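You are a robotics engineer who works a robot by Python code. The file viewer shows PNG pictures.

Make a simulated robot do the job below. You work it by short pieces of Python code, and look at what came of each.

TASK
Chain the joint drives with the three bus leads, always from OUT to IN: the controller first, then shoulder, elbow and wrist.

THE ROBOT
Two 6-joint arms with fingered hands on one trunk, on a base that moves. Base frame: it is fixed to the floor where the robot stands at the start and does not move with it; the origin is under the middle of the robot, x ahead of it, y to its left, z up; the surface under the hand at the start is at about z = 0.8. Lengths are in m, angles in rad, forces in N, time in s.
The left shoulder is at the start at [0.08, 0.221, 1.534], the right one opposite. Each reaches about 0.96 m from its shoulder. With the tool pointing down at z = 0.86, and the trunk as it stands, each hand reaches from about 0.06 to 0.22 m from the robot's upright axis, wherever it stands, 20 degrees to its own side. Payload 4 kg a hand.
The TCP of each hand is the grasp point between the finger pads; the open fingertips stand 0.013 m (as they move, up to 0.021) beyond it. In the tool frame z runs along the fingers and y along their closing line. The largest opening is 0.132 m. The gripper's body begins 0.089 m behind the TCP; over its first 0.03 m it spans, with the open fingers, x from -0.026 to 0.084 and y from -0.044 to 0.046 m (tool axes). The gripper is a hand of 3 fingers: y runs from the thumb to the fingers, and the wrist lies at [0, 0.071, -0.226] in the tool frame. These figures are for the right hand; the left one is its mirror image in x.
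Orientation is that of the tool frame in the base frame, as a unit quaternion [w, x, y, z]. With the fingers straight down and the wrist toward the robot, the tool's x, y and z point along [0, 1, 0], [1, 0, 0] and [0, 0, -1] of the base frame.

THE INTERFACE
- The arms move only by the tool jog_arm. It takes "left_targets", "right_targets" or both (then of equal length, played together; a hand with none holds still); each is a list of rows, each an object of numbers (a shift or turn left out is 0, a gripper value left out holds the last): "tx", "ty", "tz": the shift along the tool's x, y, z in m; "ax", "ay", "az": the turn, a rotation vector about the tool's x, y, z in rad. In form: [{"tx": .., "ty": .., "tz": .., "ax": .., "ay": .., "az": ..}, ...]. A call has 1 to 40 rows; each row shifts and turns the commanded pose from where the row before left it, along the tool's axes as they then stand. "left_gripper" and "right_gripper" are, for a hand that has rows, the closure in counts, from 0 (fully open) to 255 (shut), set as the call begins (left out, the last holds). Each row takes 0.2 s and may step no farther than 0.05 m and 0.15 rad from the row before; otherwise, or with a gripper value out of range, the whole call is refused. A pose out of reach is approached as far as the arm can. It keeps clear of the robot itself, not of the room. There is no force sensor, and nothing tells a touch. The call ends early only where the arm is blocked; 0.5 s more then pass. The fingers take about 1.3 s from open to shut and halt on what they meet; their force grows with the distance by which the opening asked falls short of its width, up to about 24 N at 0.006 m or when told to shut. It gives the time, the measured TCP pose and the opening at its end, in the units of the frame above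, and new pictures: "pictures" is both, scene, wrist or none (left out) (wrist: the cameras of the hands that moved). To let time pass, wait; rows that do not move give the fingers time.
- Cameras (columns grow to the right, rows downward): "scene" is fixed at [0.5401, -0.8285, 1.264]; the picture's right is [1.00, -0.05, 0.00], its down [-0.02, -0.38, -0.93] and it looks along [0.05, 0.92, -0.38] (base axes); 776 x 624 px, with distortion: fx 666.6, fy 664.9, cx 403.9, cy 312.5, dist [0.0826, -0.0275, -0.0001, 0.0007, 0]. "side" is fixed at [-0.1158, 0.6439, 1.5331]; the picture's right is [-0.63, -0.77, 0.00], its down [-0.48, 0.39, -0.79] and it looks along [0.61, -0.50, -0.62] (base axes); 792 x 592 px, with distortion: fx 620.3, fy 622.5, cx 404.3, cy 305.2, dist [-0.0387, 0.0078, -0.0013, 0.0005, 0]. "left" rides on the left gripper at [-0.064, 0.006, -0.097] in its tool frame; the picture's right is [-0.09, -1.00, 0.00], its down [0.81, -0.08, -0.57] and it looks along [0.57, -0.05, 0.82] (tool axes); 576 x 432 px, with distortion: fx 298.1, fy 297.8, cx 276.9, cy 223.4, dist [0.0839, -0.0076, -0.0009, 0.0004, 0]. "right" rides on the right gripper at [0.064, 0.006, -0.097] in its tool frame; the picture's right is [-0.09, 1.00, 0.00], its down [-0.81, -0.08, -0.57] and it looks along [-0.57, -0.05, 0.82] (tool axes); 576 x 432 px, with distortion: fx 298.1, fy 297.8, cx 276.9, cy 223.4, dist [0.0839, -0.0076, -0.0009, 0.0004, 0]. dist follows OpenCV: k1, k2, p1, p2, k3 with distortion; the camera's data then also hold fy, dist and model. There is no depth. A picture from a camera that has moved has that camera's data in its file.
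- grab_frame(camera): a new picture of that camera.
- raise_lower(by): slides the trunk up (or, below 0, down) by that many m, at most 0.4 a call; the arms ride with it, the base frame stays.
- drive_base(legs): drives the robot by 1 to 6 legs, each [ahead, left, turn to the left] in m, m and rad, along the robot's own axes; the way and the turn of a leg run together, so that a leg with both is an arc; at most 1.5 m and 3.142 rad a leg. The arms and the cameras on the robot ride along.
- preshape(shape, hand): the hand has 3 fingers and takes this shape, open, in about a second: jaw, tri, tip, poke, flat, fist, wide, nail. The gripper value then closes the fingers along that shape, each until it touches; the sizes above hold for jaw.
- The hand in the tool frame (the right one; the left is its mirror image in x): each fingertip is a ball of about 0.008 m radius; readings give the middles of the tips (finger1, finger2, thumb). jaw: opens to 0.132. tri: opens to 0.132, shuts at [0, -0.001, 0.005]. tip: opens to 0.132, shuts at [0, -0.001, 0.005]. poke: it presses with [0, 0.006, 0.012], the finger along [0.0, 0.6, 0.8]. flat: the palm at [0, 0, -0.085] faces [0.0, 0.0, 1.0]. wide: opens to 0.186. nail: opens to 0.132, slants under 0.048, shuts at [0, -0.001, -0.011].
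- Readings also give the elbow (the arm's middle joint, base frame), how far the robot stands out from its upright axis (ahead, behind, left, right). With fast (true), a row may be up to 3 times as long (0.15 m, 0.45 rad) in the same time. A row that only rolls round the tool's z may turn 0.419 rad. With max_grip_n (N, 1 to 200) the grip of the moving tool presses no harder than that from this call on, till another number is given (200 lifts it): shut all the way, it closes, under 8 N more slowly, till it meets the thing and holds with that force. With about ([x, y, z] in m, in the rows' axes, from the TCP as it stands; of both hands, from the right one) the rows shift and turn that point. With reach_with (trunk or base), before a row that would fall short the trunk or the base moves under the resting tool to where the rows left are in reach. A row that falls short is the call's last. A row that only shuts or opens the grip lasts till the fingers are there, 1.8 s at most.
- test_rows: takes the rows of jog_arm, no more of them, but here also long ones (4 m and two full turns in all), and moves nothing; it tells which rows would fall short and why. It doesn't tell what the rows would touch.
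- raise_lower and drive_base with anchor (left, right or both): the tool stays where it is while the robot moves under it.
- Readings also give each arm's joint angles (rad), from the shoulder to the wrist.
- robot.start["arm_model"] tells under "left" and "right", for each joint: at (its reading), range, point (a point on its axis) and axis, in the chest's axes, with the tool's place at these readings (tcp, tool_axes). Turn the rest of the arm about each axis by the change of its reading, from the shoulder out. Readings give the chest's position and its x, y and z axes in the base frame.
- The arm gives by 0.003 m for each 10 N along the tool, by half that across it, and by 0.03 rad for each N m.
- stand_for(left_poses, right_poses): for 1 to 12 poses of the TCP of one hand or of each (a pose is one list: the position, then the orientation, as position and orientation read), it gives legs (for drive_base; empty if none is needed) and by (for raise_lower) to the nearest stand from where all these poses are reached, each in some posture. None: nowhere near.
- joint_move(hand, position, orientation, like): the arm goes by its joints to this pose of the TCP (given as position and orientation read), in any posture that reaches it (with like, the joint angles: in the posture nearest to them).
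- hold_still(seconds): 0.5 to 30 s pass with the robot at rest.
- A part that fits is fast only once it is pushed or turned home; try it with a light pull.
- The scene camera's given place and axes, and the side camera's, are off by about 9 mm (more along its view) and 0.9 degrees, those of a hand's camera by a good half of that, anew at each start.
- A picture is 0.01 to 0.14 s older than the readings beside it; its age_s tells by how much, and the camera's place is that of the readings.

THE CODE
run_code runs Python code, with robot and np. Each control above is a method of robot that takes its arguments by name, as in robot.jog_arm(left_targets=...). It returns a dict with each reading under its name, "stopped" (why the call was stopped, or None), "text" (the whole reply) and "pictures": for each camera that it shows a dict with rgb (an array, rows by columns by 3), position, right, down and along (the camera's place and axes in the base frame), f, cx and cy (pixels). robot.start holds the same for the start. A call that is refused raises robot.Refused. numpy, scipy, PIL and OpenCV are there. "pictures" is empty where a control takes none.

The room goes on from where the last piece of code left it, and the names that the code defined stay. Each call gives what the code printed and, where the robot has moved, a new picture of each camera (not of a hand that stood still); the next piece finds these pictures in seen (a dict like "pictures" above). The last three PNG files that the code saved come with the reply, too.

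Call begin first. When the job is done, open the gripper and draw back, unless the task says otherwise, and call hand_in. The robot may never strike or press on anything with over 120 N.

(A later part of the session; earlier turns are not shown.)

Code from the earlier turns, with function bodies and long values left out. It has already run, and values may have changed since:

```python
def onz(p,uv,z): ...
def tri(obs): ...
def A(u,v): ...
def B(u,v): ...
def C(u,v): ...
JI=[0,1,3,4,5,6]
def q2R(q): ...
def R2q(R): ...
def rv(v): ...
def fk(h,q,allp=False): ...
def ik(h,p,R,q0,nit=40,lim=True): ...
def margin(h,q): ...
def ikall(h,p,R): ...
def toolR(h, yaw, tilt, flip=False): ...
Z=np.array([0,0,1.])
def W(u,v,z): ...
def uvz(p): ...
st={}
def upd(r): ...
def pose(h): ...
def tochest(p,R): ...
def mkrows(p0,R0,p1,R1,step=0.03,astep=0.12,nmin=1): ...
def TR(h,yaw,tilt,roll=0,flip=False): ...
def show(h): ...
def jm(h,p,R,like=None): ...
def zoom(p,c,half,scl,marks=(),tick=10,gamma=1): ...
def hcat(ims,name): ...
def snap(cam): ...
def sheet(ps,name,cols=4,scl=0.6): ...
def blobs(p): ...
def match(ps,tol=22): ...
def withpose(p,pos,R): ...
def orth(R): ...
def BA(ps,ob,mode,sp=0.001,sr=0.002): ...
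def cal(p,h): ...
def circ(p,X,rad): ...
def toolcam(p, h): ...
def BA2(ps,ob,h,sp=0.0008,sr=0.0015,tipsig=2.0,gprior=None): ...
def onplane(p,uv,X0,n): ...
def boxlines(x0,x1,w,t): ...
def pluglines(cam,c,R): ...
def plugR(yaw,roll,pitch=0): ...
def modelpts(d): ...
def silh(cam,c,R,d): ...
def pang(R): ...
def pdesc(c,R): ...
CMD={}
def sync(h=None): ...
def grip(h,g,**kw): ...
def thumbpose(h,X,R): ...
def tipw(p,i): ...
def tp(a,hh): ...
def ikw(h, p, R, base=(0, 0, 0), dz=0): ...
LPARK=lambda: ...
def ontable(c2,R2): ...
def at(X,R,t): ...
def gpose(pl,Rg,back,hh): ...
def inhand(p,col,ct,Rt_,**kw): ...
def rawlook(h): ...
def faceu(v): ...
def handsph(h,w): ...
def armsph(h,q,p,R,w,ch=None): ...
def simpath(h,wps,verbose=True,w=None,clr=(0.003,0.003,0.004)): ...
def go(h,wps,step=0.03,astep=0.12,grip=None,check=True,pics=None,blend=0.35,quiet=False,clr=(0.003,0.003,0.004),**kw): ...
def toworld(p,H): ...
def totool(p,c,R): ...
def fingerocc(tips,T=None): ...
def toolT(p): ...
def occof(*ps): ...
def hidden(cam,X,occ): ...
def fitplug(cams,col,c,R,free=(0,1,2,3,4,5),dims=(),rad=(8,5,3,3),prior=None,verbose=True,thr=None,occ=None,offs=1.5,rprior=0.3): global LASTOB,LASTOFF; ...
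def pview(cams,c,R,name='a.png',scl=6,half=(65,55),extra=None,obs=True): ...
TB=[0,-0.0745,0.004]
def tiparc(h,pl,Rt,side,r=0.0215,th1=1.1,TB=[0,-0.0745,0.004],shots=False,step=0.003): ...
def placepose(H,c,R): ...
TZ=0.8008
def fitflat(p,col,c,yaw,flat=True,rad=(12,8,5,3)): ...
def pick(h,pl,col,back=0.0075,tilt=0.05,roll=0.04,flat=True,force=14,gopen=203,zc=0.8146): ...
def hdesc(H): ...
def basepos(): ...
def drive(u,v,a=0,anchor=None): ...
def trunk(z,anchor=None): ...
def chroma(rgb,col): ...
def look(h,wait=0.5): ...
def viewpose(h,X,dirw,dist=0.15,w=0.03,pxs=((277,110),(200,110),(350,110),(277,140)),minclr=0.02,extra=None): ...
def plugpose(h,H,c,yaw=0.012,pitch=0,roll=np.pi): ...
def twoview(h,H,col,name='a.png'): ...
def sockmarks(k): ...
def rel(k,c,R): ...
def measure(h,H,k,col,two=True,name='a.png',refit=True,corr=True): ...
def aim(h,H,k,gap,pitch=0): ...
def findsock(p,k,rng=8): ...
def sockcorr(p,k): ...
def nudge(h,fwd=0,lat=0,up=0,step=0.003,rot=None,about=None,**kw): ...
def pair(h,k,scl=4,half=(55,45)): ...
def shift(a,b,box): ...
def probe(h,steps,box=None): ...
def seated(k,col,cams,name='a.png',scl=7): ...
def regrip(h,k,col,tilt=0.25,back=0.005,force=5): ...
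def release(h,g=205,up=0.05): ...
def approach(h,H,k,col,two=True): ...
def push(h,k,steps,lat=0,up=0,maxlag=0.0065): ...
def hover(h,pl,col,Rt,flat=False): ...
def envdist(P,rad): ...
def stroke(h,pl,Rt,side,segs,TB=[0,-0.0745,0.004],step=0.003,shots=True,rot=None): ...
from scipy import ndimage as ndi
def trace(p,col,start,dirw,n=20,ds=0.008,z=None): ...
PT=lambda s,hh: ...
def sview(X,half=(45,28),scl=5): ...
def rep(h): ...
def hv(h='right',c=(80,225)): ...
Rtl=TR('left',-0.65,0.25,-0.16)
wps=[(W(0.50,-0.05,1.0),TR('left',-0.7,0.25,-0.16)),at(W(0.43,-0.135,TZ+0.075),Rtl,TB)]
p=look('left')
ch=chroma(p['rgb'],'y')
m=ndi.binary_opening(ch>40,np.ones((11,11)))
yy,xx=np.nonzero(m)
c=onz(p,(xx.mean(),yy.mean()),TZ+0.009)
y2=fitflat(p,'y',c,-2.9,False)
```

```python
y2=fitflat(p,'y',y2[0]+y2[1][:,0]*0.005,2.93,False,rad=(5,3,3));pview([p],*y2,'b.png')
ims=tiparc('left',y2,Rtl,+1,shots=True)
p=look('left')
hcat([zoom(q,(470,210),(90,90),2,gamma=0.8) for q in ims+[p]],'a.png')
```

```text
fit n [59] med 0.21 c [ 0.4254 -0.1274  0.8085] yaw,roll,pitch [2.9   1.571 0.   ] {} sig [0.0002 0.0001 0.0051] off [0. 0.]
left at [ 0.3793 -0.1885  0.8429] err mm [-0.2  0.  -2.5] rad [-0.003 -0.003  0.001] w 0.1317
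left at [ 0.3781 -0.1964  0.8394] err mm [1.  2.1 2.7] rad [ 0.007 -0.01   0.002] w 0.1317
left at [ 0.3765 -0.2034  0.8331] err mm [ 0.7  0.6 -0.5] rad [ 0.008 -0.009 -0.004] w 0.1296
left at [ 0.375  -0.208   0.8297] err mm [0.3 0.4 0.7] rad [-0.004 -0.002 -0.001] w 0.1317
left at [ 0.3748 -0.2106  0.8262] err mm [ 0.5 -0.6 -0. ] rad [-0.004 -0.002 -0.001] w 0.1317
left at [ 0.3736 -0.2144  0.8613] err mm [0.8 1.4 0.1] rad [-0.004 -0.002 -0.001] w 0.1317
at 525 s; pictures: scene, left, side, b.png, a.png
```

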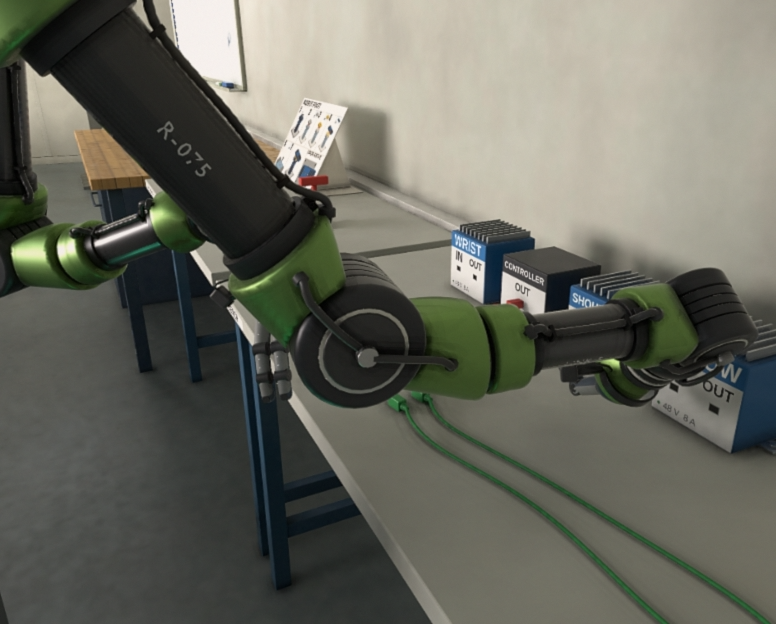

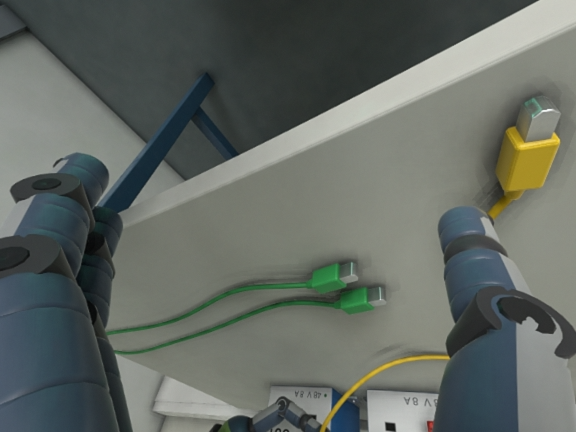

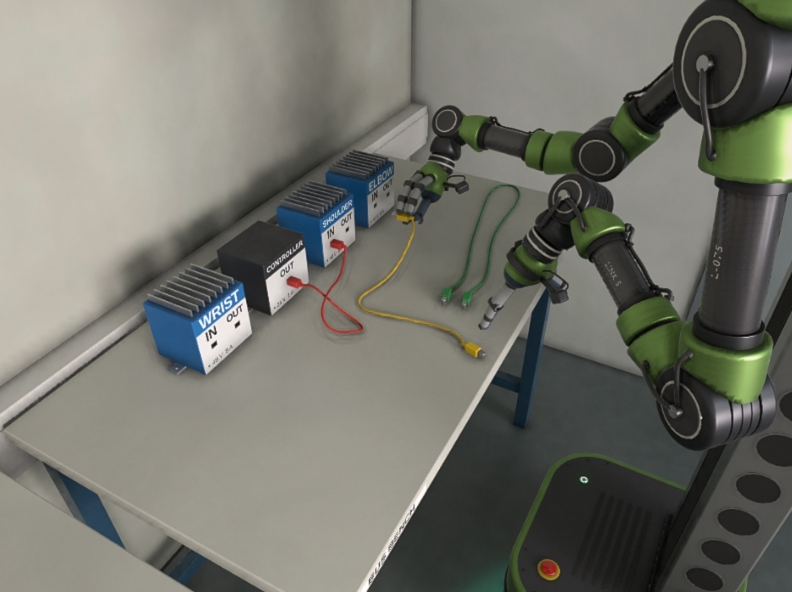

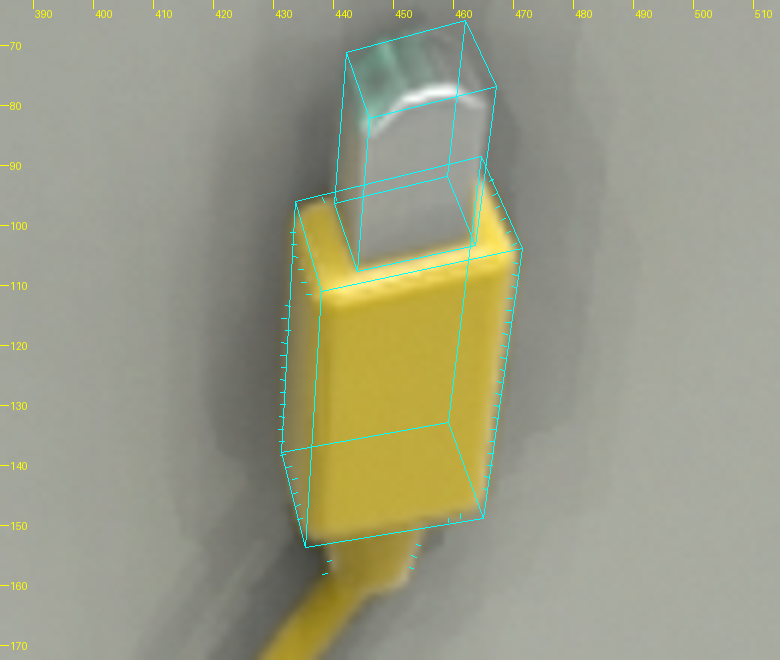

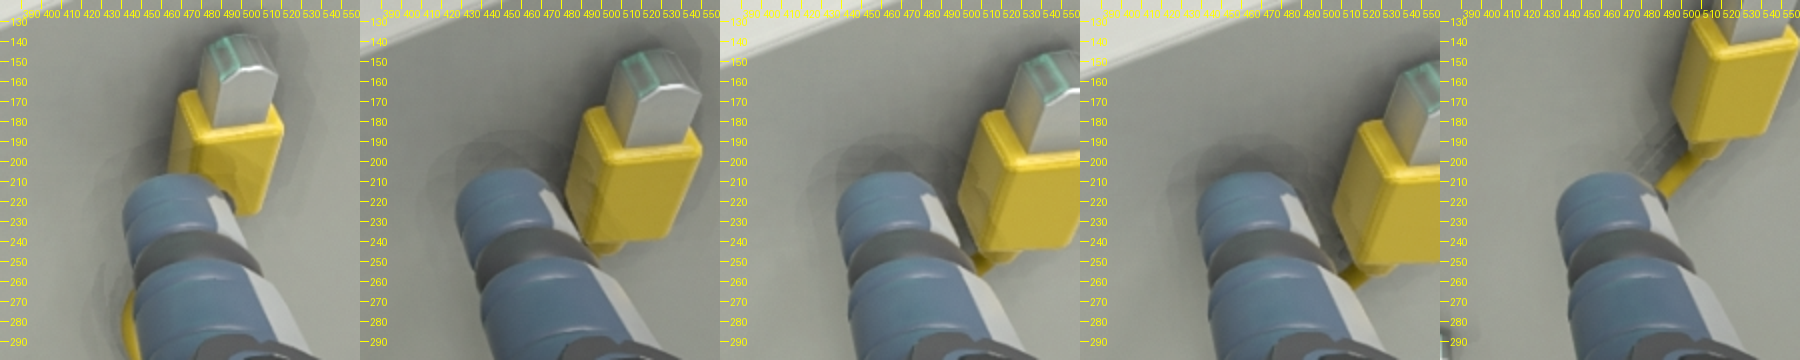

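```python
y2b=fitflat(p,'y',y2[0],2.9,False,rad=(12,8,5,3));pview([p],*y2b,'b.png')
print(np.round(uvz(y2b[0]-y2[0])*1000,1))
for q in ims:
    c=cal(q,'left');c['h']='left';c['tips']=np.array(st['left_fingertips'])
    Tp,TRr=toolT(c);tb=Tp+TRr@np.array(TB)
    try:
        f=fitflat(c,'y',y2b[0],2.9,False,rad=(10,6,3));d=tb-f[0];print('thumb rel plug fwd,left,height',round(d@f[1][:,0]*1000,1),round(d@np.cross(Z,f[1][:,0])*1000,1),round((tb[2]-TZ)*1000,1))
    except Exception as e: print(e)
```

```text
fit n [68] med 0.3 c [ 0.4251 -0.1292  0.8085] yaw,roll,pitch [2.884 1.571 0.   ] {} sig [0.0001 0.     0.0045] off [0. 0.]
[-0.3 -1.8  0. ]
fit n [54] med 0.23 c [ 0.424  -0.1266  0.8085] yaw,roll,pitch [2.906 1.571 0.   ] {} sig [0.0001 0.     0.0057] off [0. 0.]
thumb rel plug fwd,left,height -2.1 12.5 22.1
fit n [60] med 0.25 c [ 0.4242 -0.1281  0.8085] yaw,roll,pitch [2.885 1.571 0.   ] {} sig [0.0001 0.     0.0049] off [0. 0.]
thumb rel plug fwd,left,height -1.7 18.4 15.9
fit n [66] med 0.18 c [ 0.4236 -0.1291  0.8085] yaw,roll,pitch [2.886 1.571 0.   ] {} sig [0.0001 0.     0.0045] off [0. 0.]
thumb rel plug fwd,left,height -3.9 22.5 11.5
fit n [54] med 0.23 c [ 0.4248 -0.1275  0.8085] yaw,roll,pitch [2.884 1.571 0.   ] {} sig [0.0001 0.     0.0055] off [0. 0.]
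thumb rel plug fwd,left,height -3.1 24.5 8.7
at 525 s; pictures: b.png
```

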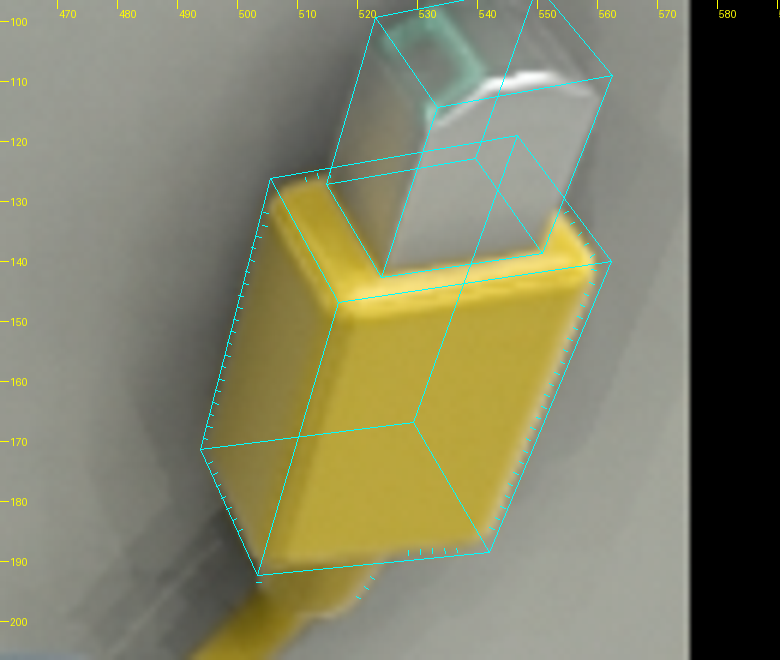

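```python
y2=(0.5*(y2b[0]+y2[0]),y2b[1])
segs=[[(-4,21.3)],[(-1,21.8),(2,22.1)],[(5,22.2),(8,21.9)],[(11,21.3),(13,20.6)],[(15,19.8)],[(17,19)]]
ims=stroke('left',y2,Rtl,+1,segs,step=0.002)
p=look('left')
sheet([zoom(q,(470,200),(75,75),3,gamma=0.8) for q in ims+[p]],'a.png',4,1)
```

```text
left at [ 0.3806 -0.1879  0.8393] err mm [1.  0.5 1.5] rad [ 0.005 -0.005  0.002] w 0.1317
left at [ 0.3793 -0.1937  0.8391] err mm [1.2 0.4 0.5] rad [0.009 0.002 0.001] w 0.1311
left at [ 0.3779 -0.1991  0.8388] err mm [1.3 0.8 0.4] rad [ 0.009 -0.002  0.002] w 0.1307
left at [ 0.3766 -0.204   0.8395] err mm [1.4 0.8 2.4] rad [ 0.011 -0.006  0.004] w 0.1313
left at [ 0.3755 -0.2051  0.8366] err mm [0.8 1.7 0.3] rad [0.004 0.005 0.   ] w 0.1313
left at [ 0.3748 -0.2075  0.835 ] err mm [ 0.5  1.2 -0.5] rad [0.004 0.005 0.   ] w 0.1313
at 534 s; pictures: scene, left, side, a.png
```

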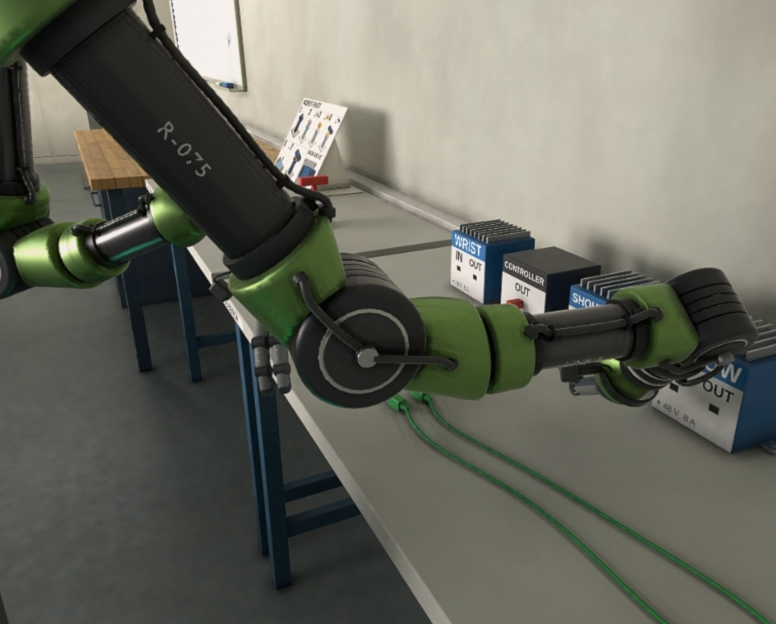

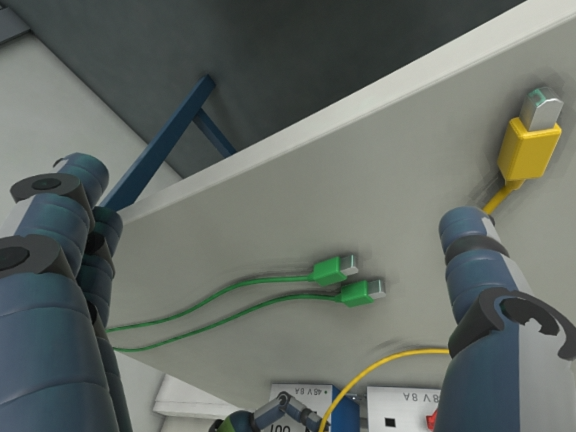

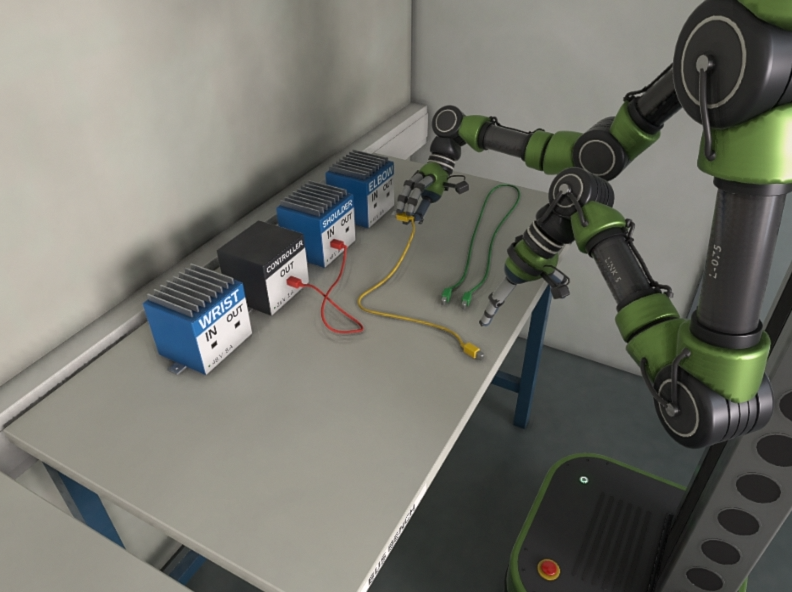

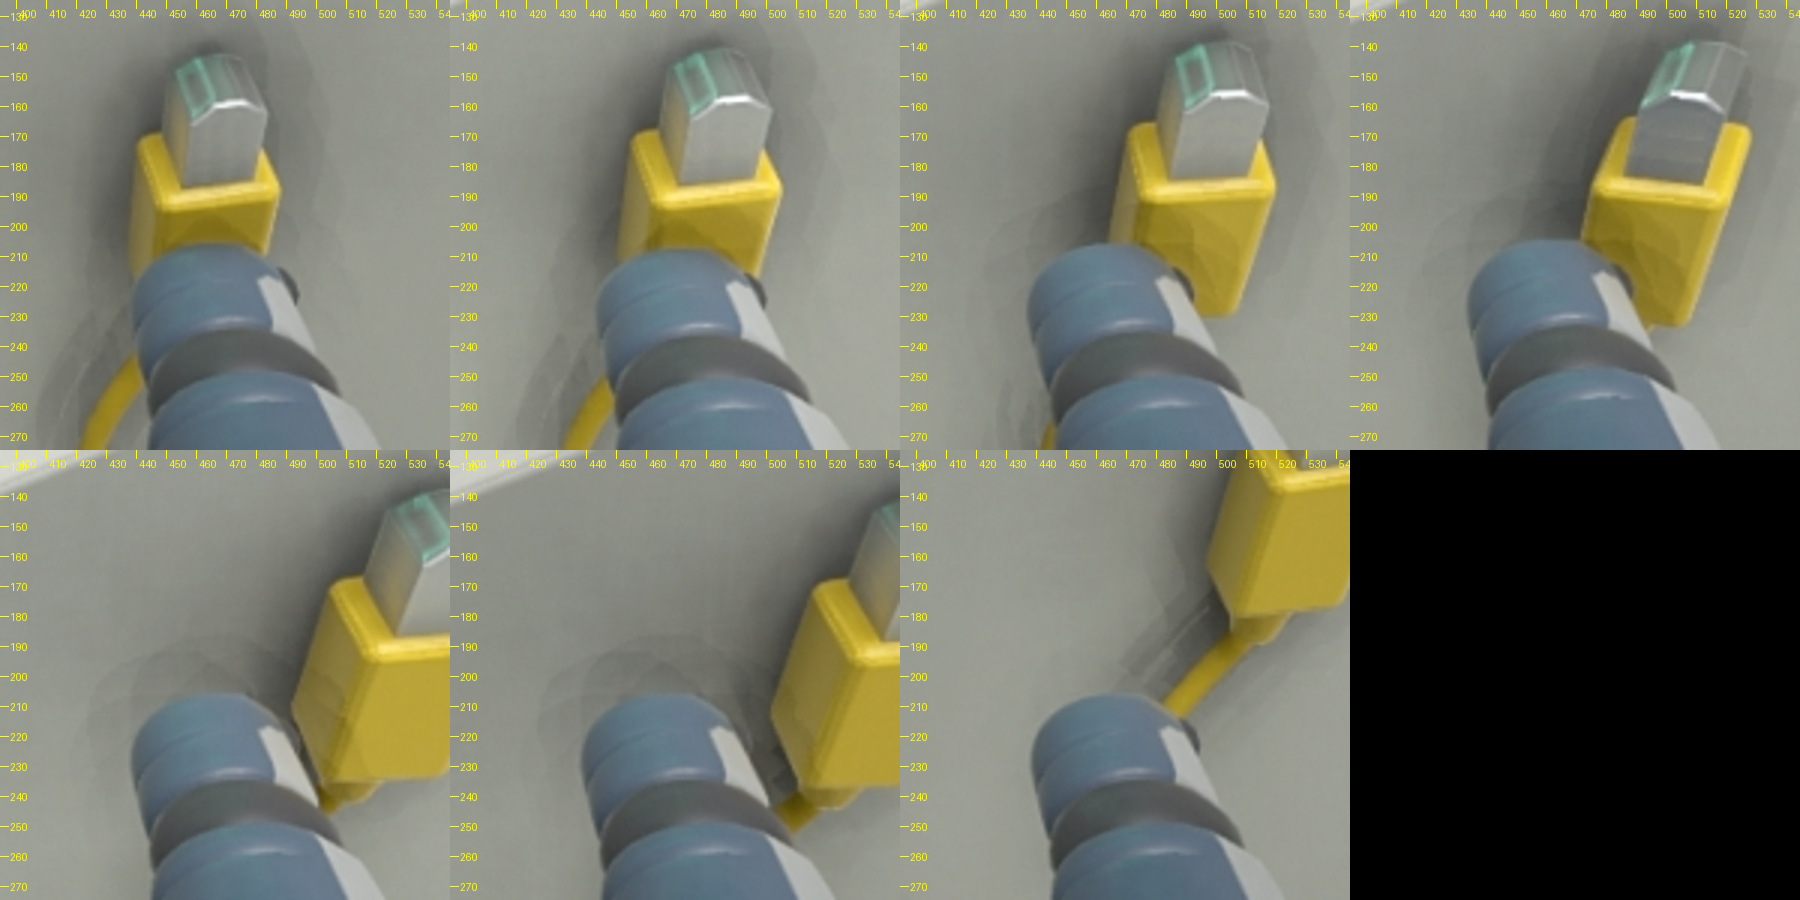

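```python
y2=fitflat(p,'y',y2[0],2.9,False,rad=(12,8,5,3))
Rtf=TR('left',-0.5,0.25,0.14)
F=[[0.012,0.0742,0.005],[-0.012,0.0742,0.005]];FB=min(F,key=lambda f:(Rtf@np.array(f))[2]);print(FB,[uvz(Rtf@np.array(f)) for f in F+[TB]])
wps=[(CMD['left'][0]+Z*0.02,CMD['left'][1]),at(np.r_[y2[0][:2],TZ+0.06],Rtf,FB),at(np.r_[y2[0][:2],TZ+0.02],Rtf,FB)]
print(simpath('left',wps))
```

```text
fit n [67] med 0.22 c [ 0.4243 -0.1262  0.8085] yaw,roll,pitch [2.856 1.571 0.   ] {} sig [0.0001 0.     0.0043] off [0. 0.]
[-0.012, 0.0742, 0.005] [array([-0.0238, -0.0704, -0.0122]), array([-0.0438, -0.0585, -0.0181]), array([0.0365, 0.0647, 0.0066])]
  q [-0.74 -0.32  2.35 -0.58 -1.82 -1.58] margin 0.18 err 0.0002 clear table/box/arm mm [ 54. 372. 193.] [0, 0, 17]
  q [-0.33 -0.31  2.25 -0.77 -1.51 -1.8 ] margin 0.18 err 0.0003 clear table/box/arm mm [ 51. 283. 199.] [4, 0, 17]
  q [-0.33 -0.33  2.15 -0.78 -1.43 -1.71] margin 0.18 err 0.0003 clear table/box/arm mm [ 11. 283. 269.] [4, 0, 17]
True
at 534 s; pictures: none, as the robot has not moved
```

```python
go('left',wps[:2]+[at(np.r_[y2[0][:2],TZ+0.04],Rtf,FB)],quiet=True);p=look('left')
y2=fitflat(p,'y',y2[0],2.86,False,rad=(8,5,3));pview([p],*y2,'b.png')
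segs=[[(-4,21.3)],[(-1,21.8),(2,22.1)],[(5,22.2),(8,21.9)],[(11,21.3),(13,20.6)],[(15,19.8)],[(17,19)]]
ims=stroke('left',y2,Rtf,+1,segs,TB=FB,step=0.002)
p=look('left')
sheet([zoom(q,(85,165),(75,75),3,gamma=0.8) for q in ims+[p]],'a.png',4,1)
```

```text
fit n [82] med 0.16 c [ 0.4278 -0.1256  0.8085] yaw,roll,pitch [2.858 1.571 0.   ] {} sig [0.0001 0.     0.0042] off [0. 0.]
left at [ 0.4719 -0.0682  0.8402] err mm [1.  1.4 0. ] rad [-0.003  0.003  0.002] w 0.1314
left at [ 0.4678 -0.0756  0.8416] err mm [-1.4 -0.2  0.6] rad [-0.003 -0.003  0.002] w 0.1317
left at [ 0.4672 -0.0807  0.8408] err mm [-0.3  0.4  0. ] rad [ 0.002 -0.006  0.003] w 0.1318
left at [ 0.4664 -0.0858  0.8398] err mm [0.3 0.1 0.3] rad [ 0.002 -0.006  0.003] w 0.1318
left at [ 0.466  -0.0875  0.838 ] err mm [ 0.4  0.4 -0.7] rad [ 0.002 -0.006  0.003] w 0.1318
left at [ 0.4651 -0.0903  0.8384] err mm [ 0.1 -0.5  0.5] rad [ 0.002 -0.006  0.003] w 0.1318
at 547 s; pictures: scene, left, side, b.png, a.png
```

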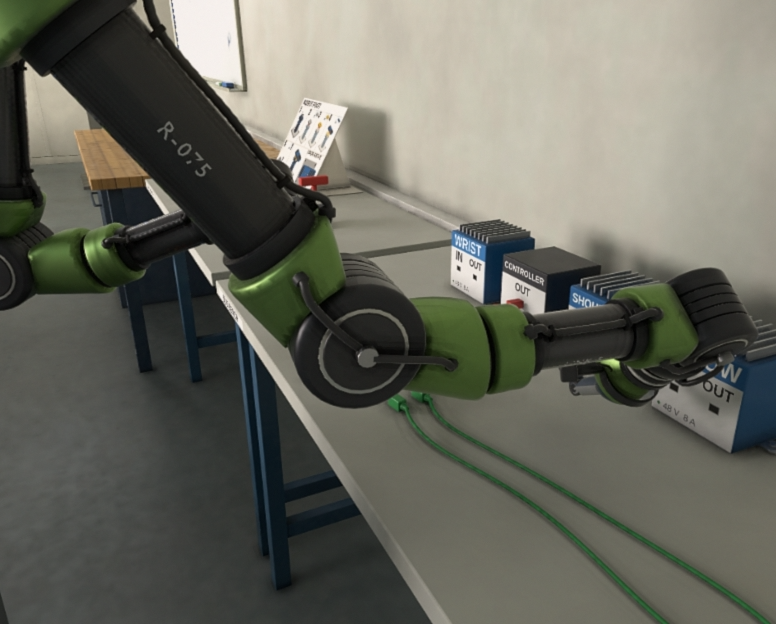

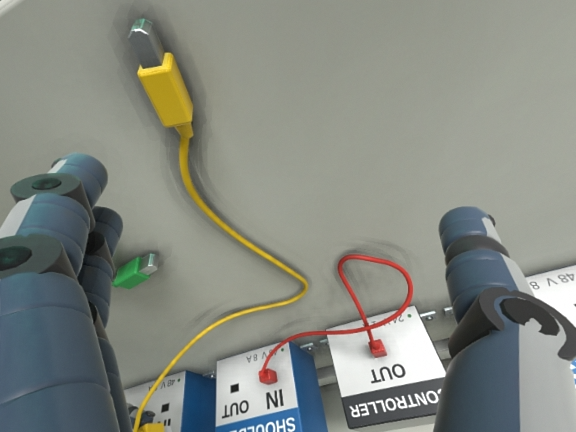

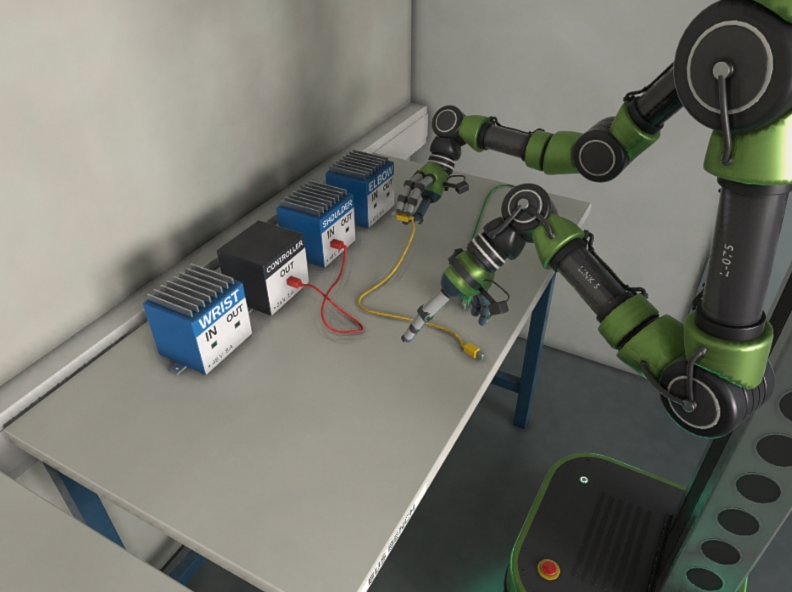

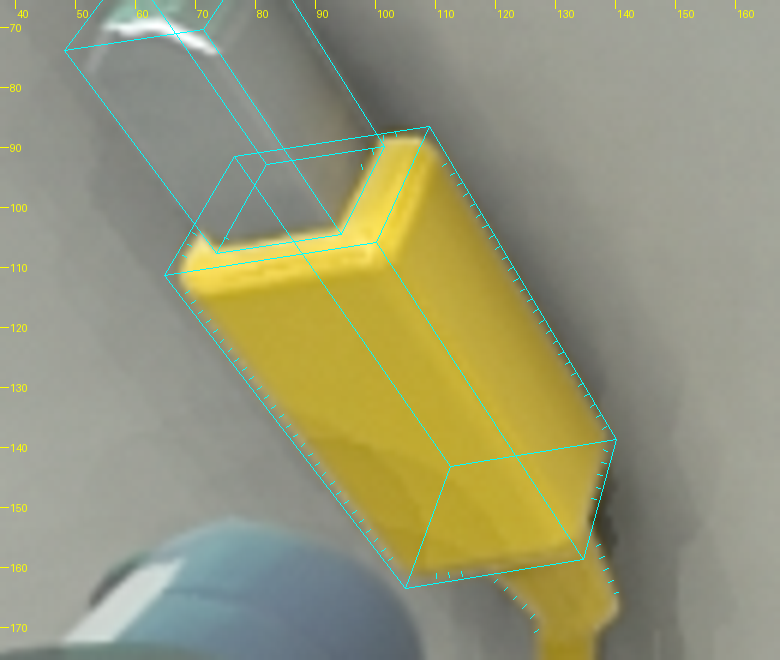

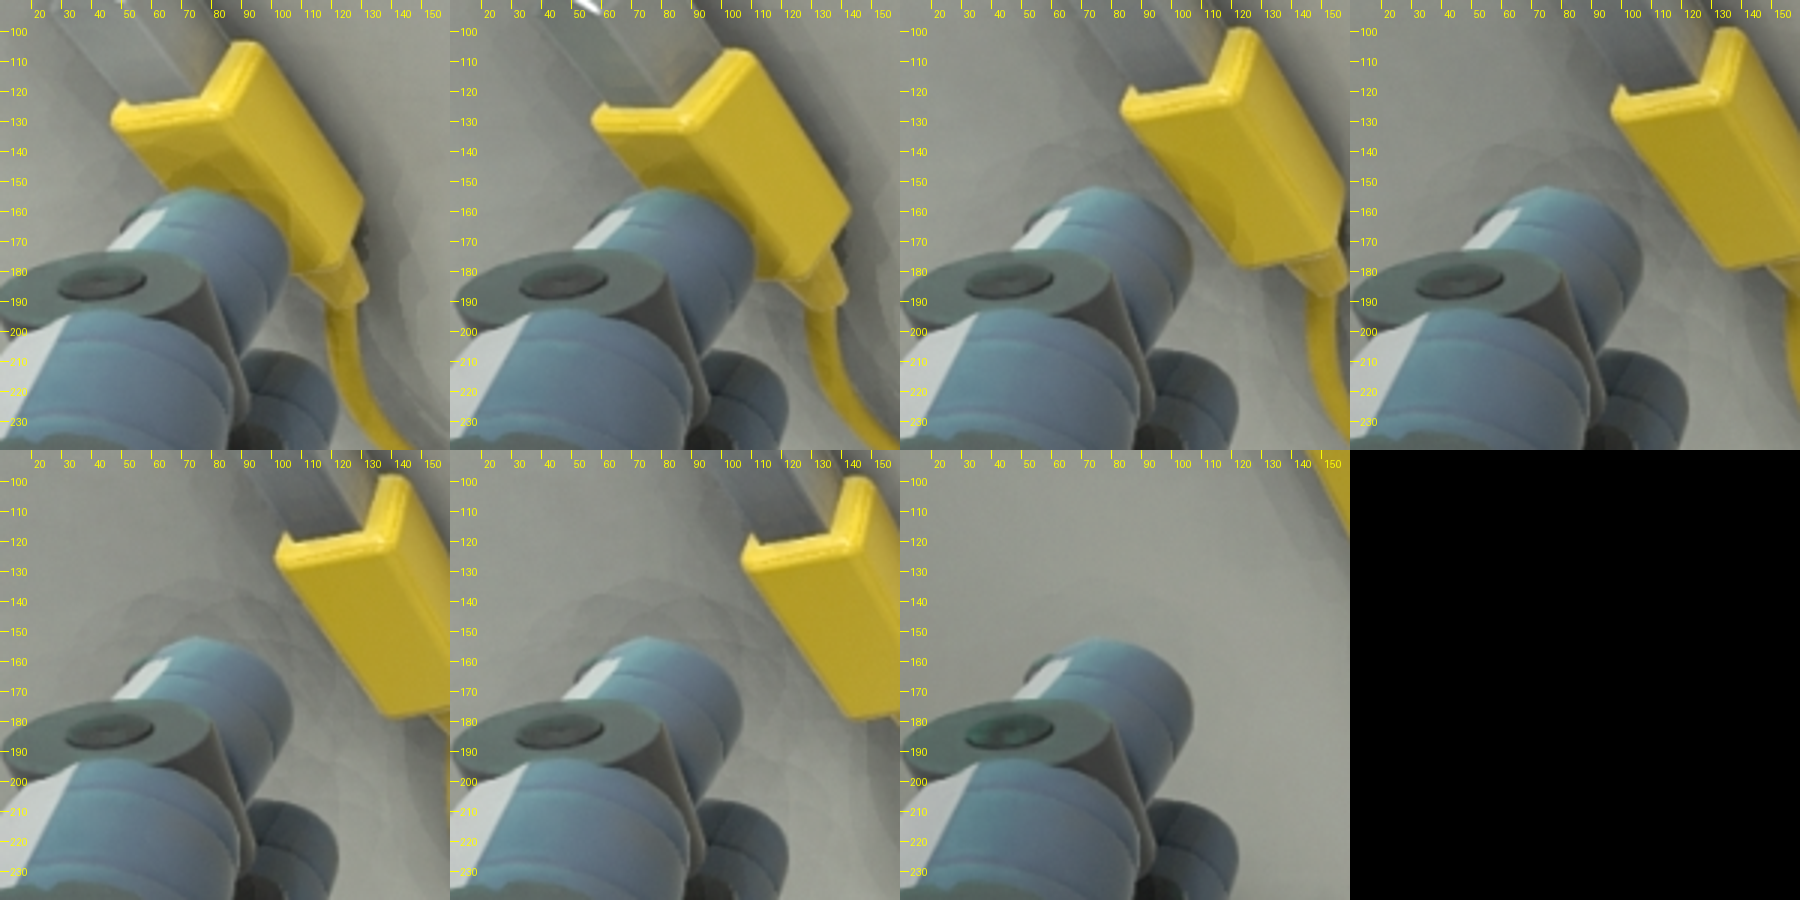

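```python
go('left',at(np.r_[y2[0][:2],TZ+0.04],Rtf,FB),quiet=True);p=look('left')
y2=fitflat(p,'y',y2[0],2.86,False,rad=(8,5,3))
segs=[[(-5.5,19.3)],[(-1,20.0),(3,20.2)],[(7,20.0),(10,19.4)],[(13,18.5)],[(15,17.8)],[(17,17.2)]]
ims=stroke('left',y2,Rtf,+1,segs,TB=FB,step=0.003)
p=look('left')
sheet([zoom(q,(95,150),(75,75),3,gamma=0.8) for q in ims+[p]],'a.png',4,1)
```

```text
fit n [87] med 0.21 c [ 0.4275 -0.1257  0.8085] yaw,roll,pitch [2.861 1.571 0.   ] {} sig [0.0001 0.     0.0042] off [0. 0.]
left at [ 0.4707 -0.069   0.8402] err mm [-0.3 -0.6  2. ] rad [-0.001 -0.002  0.   ] w 0.1318
left at [ 0.4679 -0.0762  0.8415] err mm [-0.7  0.3  2.4] rad [-0.005 -0.002  0.002] w 0.1315
left at [ 0.4646 -0.0834  0.84  ] err mm [-2.1 -0.2  1.7] rad [-0.003  0.001  0.002] w 0.1319
left at [ 0.4645 -0.0854  0.8377] err mm [-1.4  0.7  0.3] rad [-0.004 -0.    -0.   ] w 0.1319
left at [ 0.4635 -0.088   0.8374] err mm [-1.8  0.   0.7] rad [-0.002 -0.001 -0.   ] w 0.1318
left at [ 0.4637 -0.0887  0.838 ] err mm [-1.1  1.3  1.9] rad [ 0.002 -0.001  0.003] w 0.1319
at 557 s; pictures: scene, side, a.png
```

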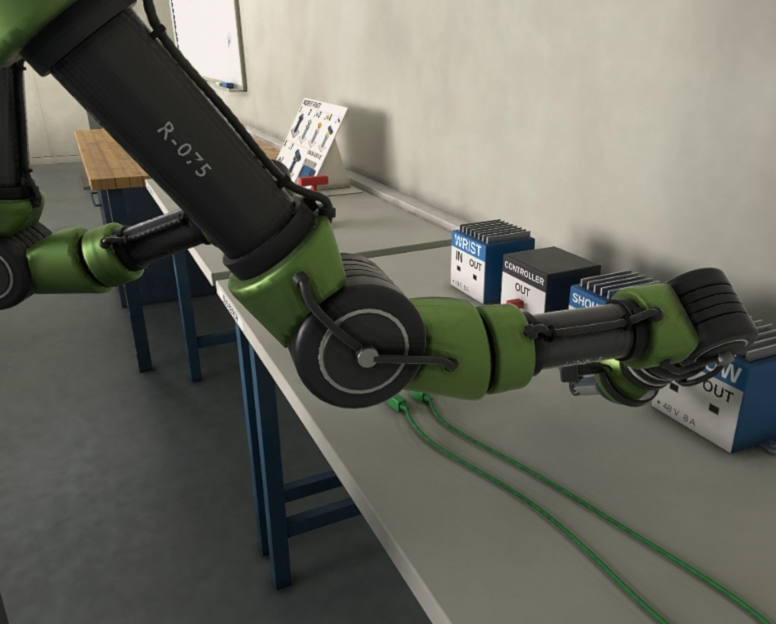

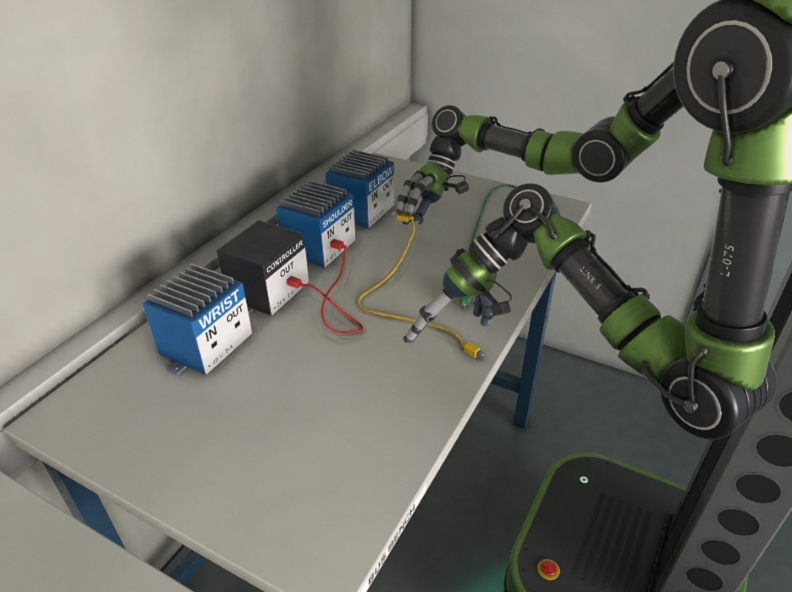

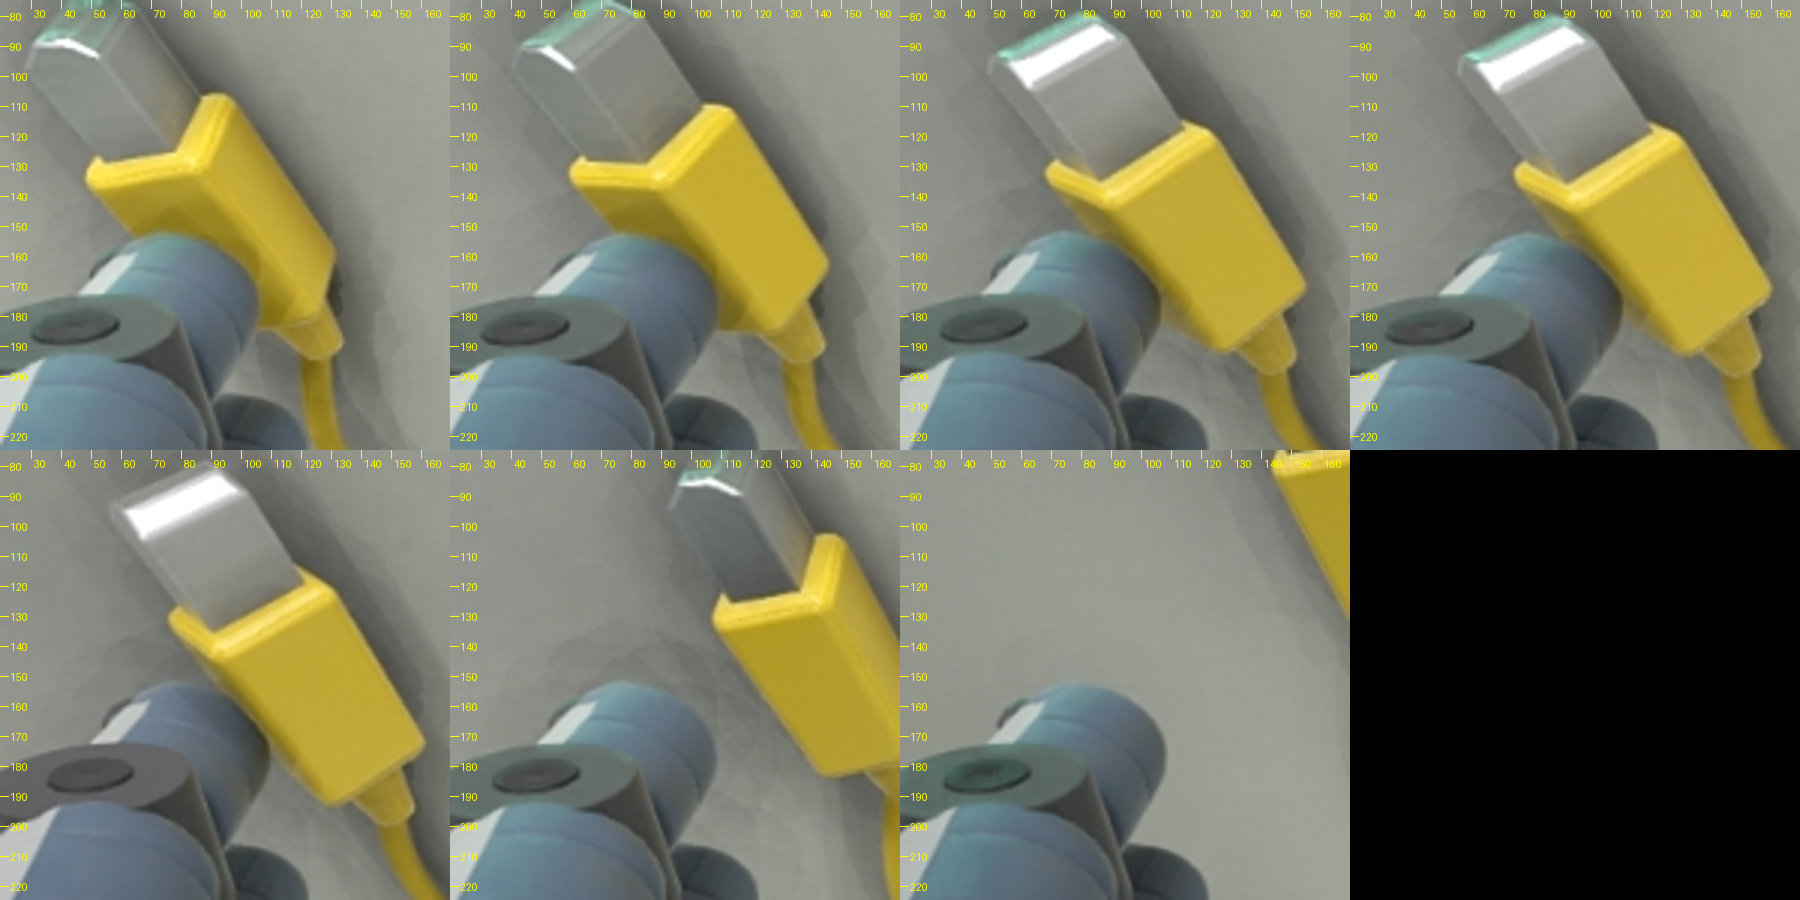

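```python
c0,R0=y2;f=R0[:,0];d=np.cross(Z,f);piv=np.r_[c0[:2],TZ]+d*0.0067
cur=y2;out=[]
for q,th in zip(ims,[0,0.35,0.75,0.8,0.9,0]):
    Q=rv(-f*th);c=piv+Q@(c0-piv);R=Q@R0
    c,R=fitplug([q],'y',c,R,occ=occof(q),verbose=False,rad=(10,6,3,3),rprior=0.3)
    Tp,TRr=toolT(q);fb=Tp+TRr@np.array(FB)
    print('ang',np.round(pang(R),2),'centre rel piv',np.round([(c-piv)@d*1000,(c[2]-TZ)*1000],1),'ball',np.round([(fb-piv)@f*1000,(fb-piv)@d*1000,(fb[2]-TZ)*1000],1),'ball in plug',np.round(R.T@(fb-c)*1000,1))
    out.append(zoom(q,(95,150),(75,75),3,gamma=0.8,marks=pluglines(q,c,R)+[circ(q,fb,0.008)]))
sheet(out,'a.png',3,1)
```

```text
ang [ 2.87  1.56 -0.01] centre rel piv [-7.2  7.9] ball [-1.9 -4.3 20. ] ball in plug [-2.2 12.  -2.8]
ang [-2.75  1.53 -0.83] centre rel piv [-4.4 12.1] ball [-0.4  3.7 21.6] ball in plug [-5.5  8.4 -8.3]
ang [ 2.91  0.95 -0.09] centre rel piv [1.5 7.6] ball [ 0.1 10.6 19.3] ball in plug [ 1.  14.9 -0.5]
ang [ 2.88  1.07 -0.07] centre rel piv [ 5.7 -0.6] ball [ 1.  13.2 17.8] ball in plug [ 8.1 20.2  2.6]
ang [ 2.95  0.92 -0.2 ] centre rel piv [ 8.4 -1.6] ball [ 0.4 15.7 18. ] ball in plug [ 6.  20.8  7.7]
ang [ 2.88  1.57 -0.02] centre rel piv [-5.6  8.4] ball [-1.3 17.5 17.5] ball in plug [ -1.2   9.2 -23.1]
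at 557 s; pictures: a.png
```

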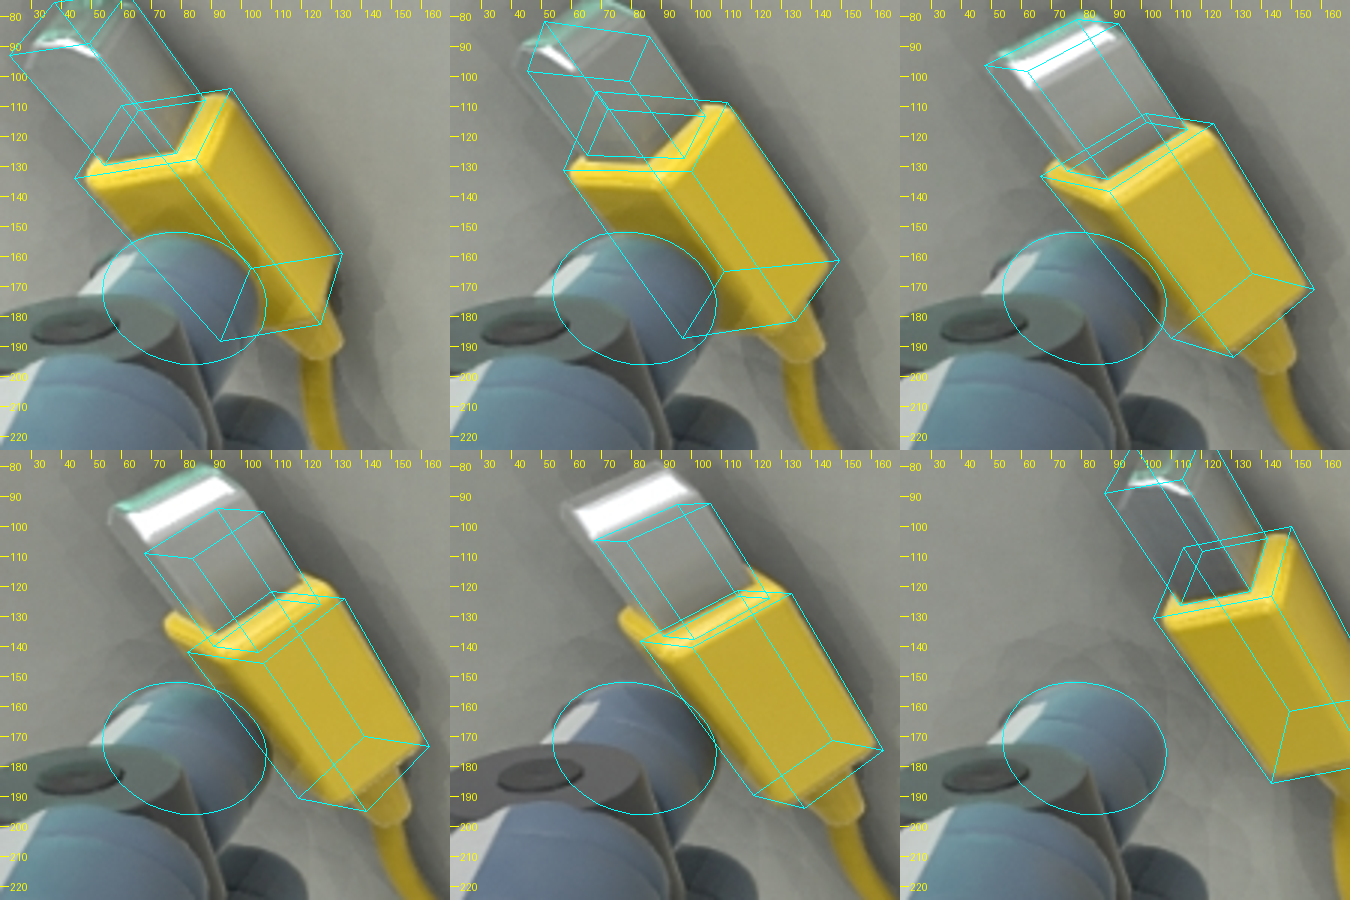

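```python
go('left',[(CMD['left'][0]+Z*0.05,CMD['left'][1]),(W(0.55,-0.10,0.95),TR('left',-1.0,0.5,0))])
out=[]
for shp in ('tip','tri','jaw'):
    upd(robot.preshape(shape=shp,hand='left'));print(shp,st['left_fingertips'])
    grip('left',200);grip('left',255,max_grip_n=10);out.append(zoom(snap('left'),(283,220),(110,90),2,gamma=0.8))
    grip('left',0)
hcat(out,'a.png')
```

```text
left at [ 0.5489 -0.0999  0.9494] err mm [-1.1  0.1 -0.6] rad [ 0.002  0.001 -0.004] w 0.1319
tip [[-0.0117, 0.0739, 0.0053], [0.0115, 0.0734, 0.0059], [-0.0005, -0.0751, 0.004]]
grip 200 w 0.0302 [[-0.0111, 0.0219, 0.005], [0.0121, 0.0222, 0.0045], [0.0001, -0.0228, 0.0039]]
grip 255 w 0.0001 [[-0.012, 0.0019, 0.004], [0.0118, 0.0014, 0.0049], [0.0, -0.0055, 0.002]]
grip 0 w 0.132 [[-0.0119, 0.0718, 0.0055], [0.0114, 0.0718, 0.0057], [0.0001, -0.0741, 0.0046]]
tri [[-0.0119, 0.0732, 0.0054], [0.0116, 0.0741, 0.0065], [0.0004, -0.075, 0.0038]]
grip 200 w 0.0277 [[-0.0113, 0.0216, 0.0046], [0.0127, 0.0215, 0.0049], [-0.0003, -0.0232, 0.003]]
grip 255 w 0.0002 [[-0.0116, 0.0026, 0.0053], [0.0121, 0.0029, 0.004], [0.0004, -0.0048, 0.0021]]
grip 0 w 0.1319 [[-0.012, 0.0729, 0.0063], [0.0109, 0.074, 0.007], [0.0006, -0.0738, 0.0045]]
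jaw [[-0.0125, 0.0735, 0.006], [0.0124, 0.0739, 0.0054], [0.0004, -0.0761, 0.0041]]
grip 200 w 0.0272 [[-0.0123, 0.0222, 0.0059], [0.0119, 0.022, 0.0052], [0.0002, -0.023, 0.0033]]
grip 255 w 0.0 [[-0.0118, 0.0052, 0.005], [0.0128, 0.0063, 0.0053], [0.0002, -0.0048, 0.0037]]
grip 0 w 0.1317 [[-0.0117, 0.0731, 0.0059], [0.0109, 0.0736, 0.0051], [-0.0001, -0.0756, 0.0052]]
at 580 s; pictures: scene, left, side, a.png
```

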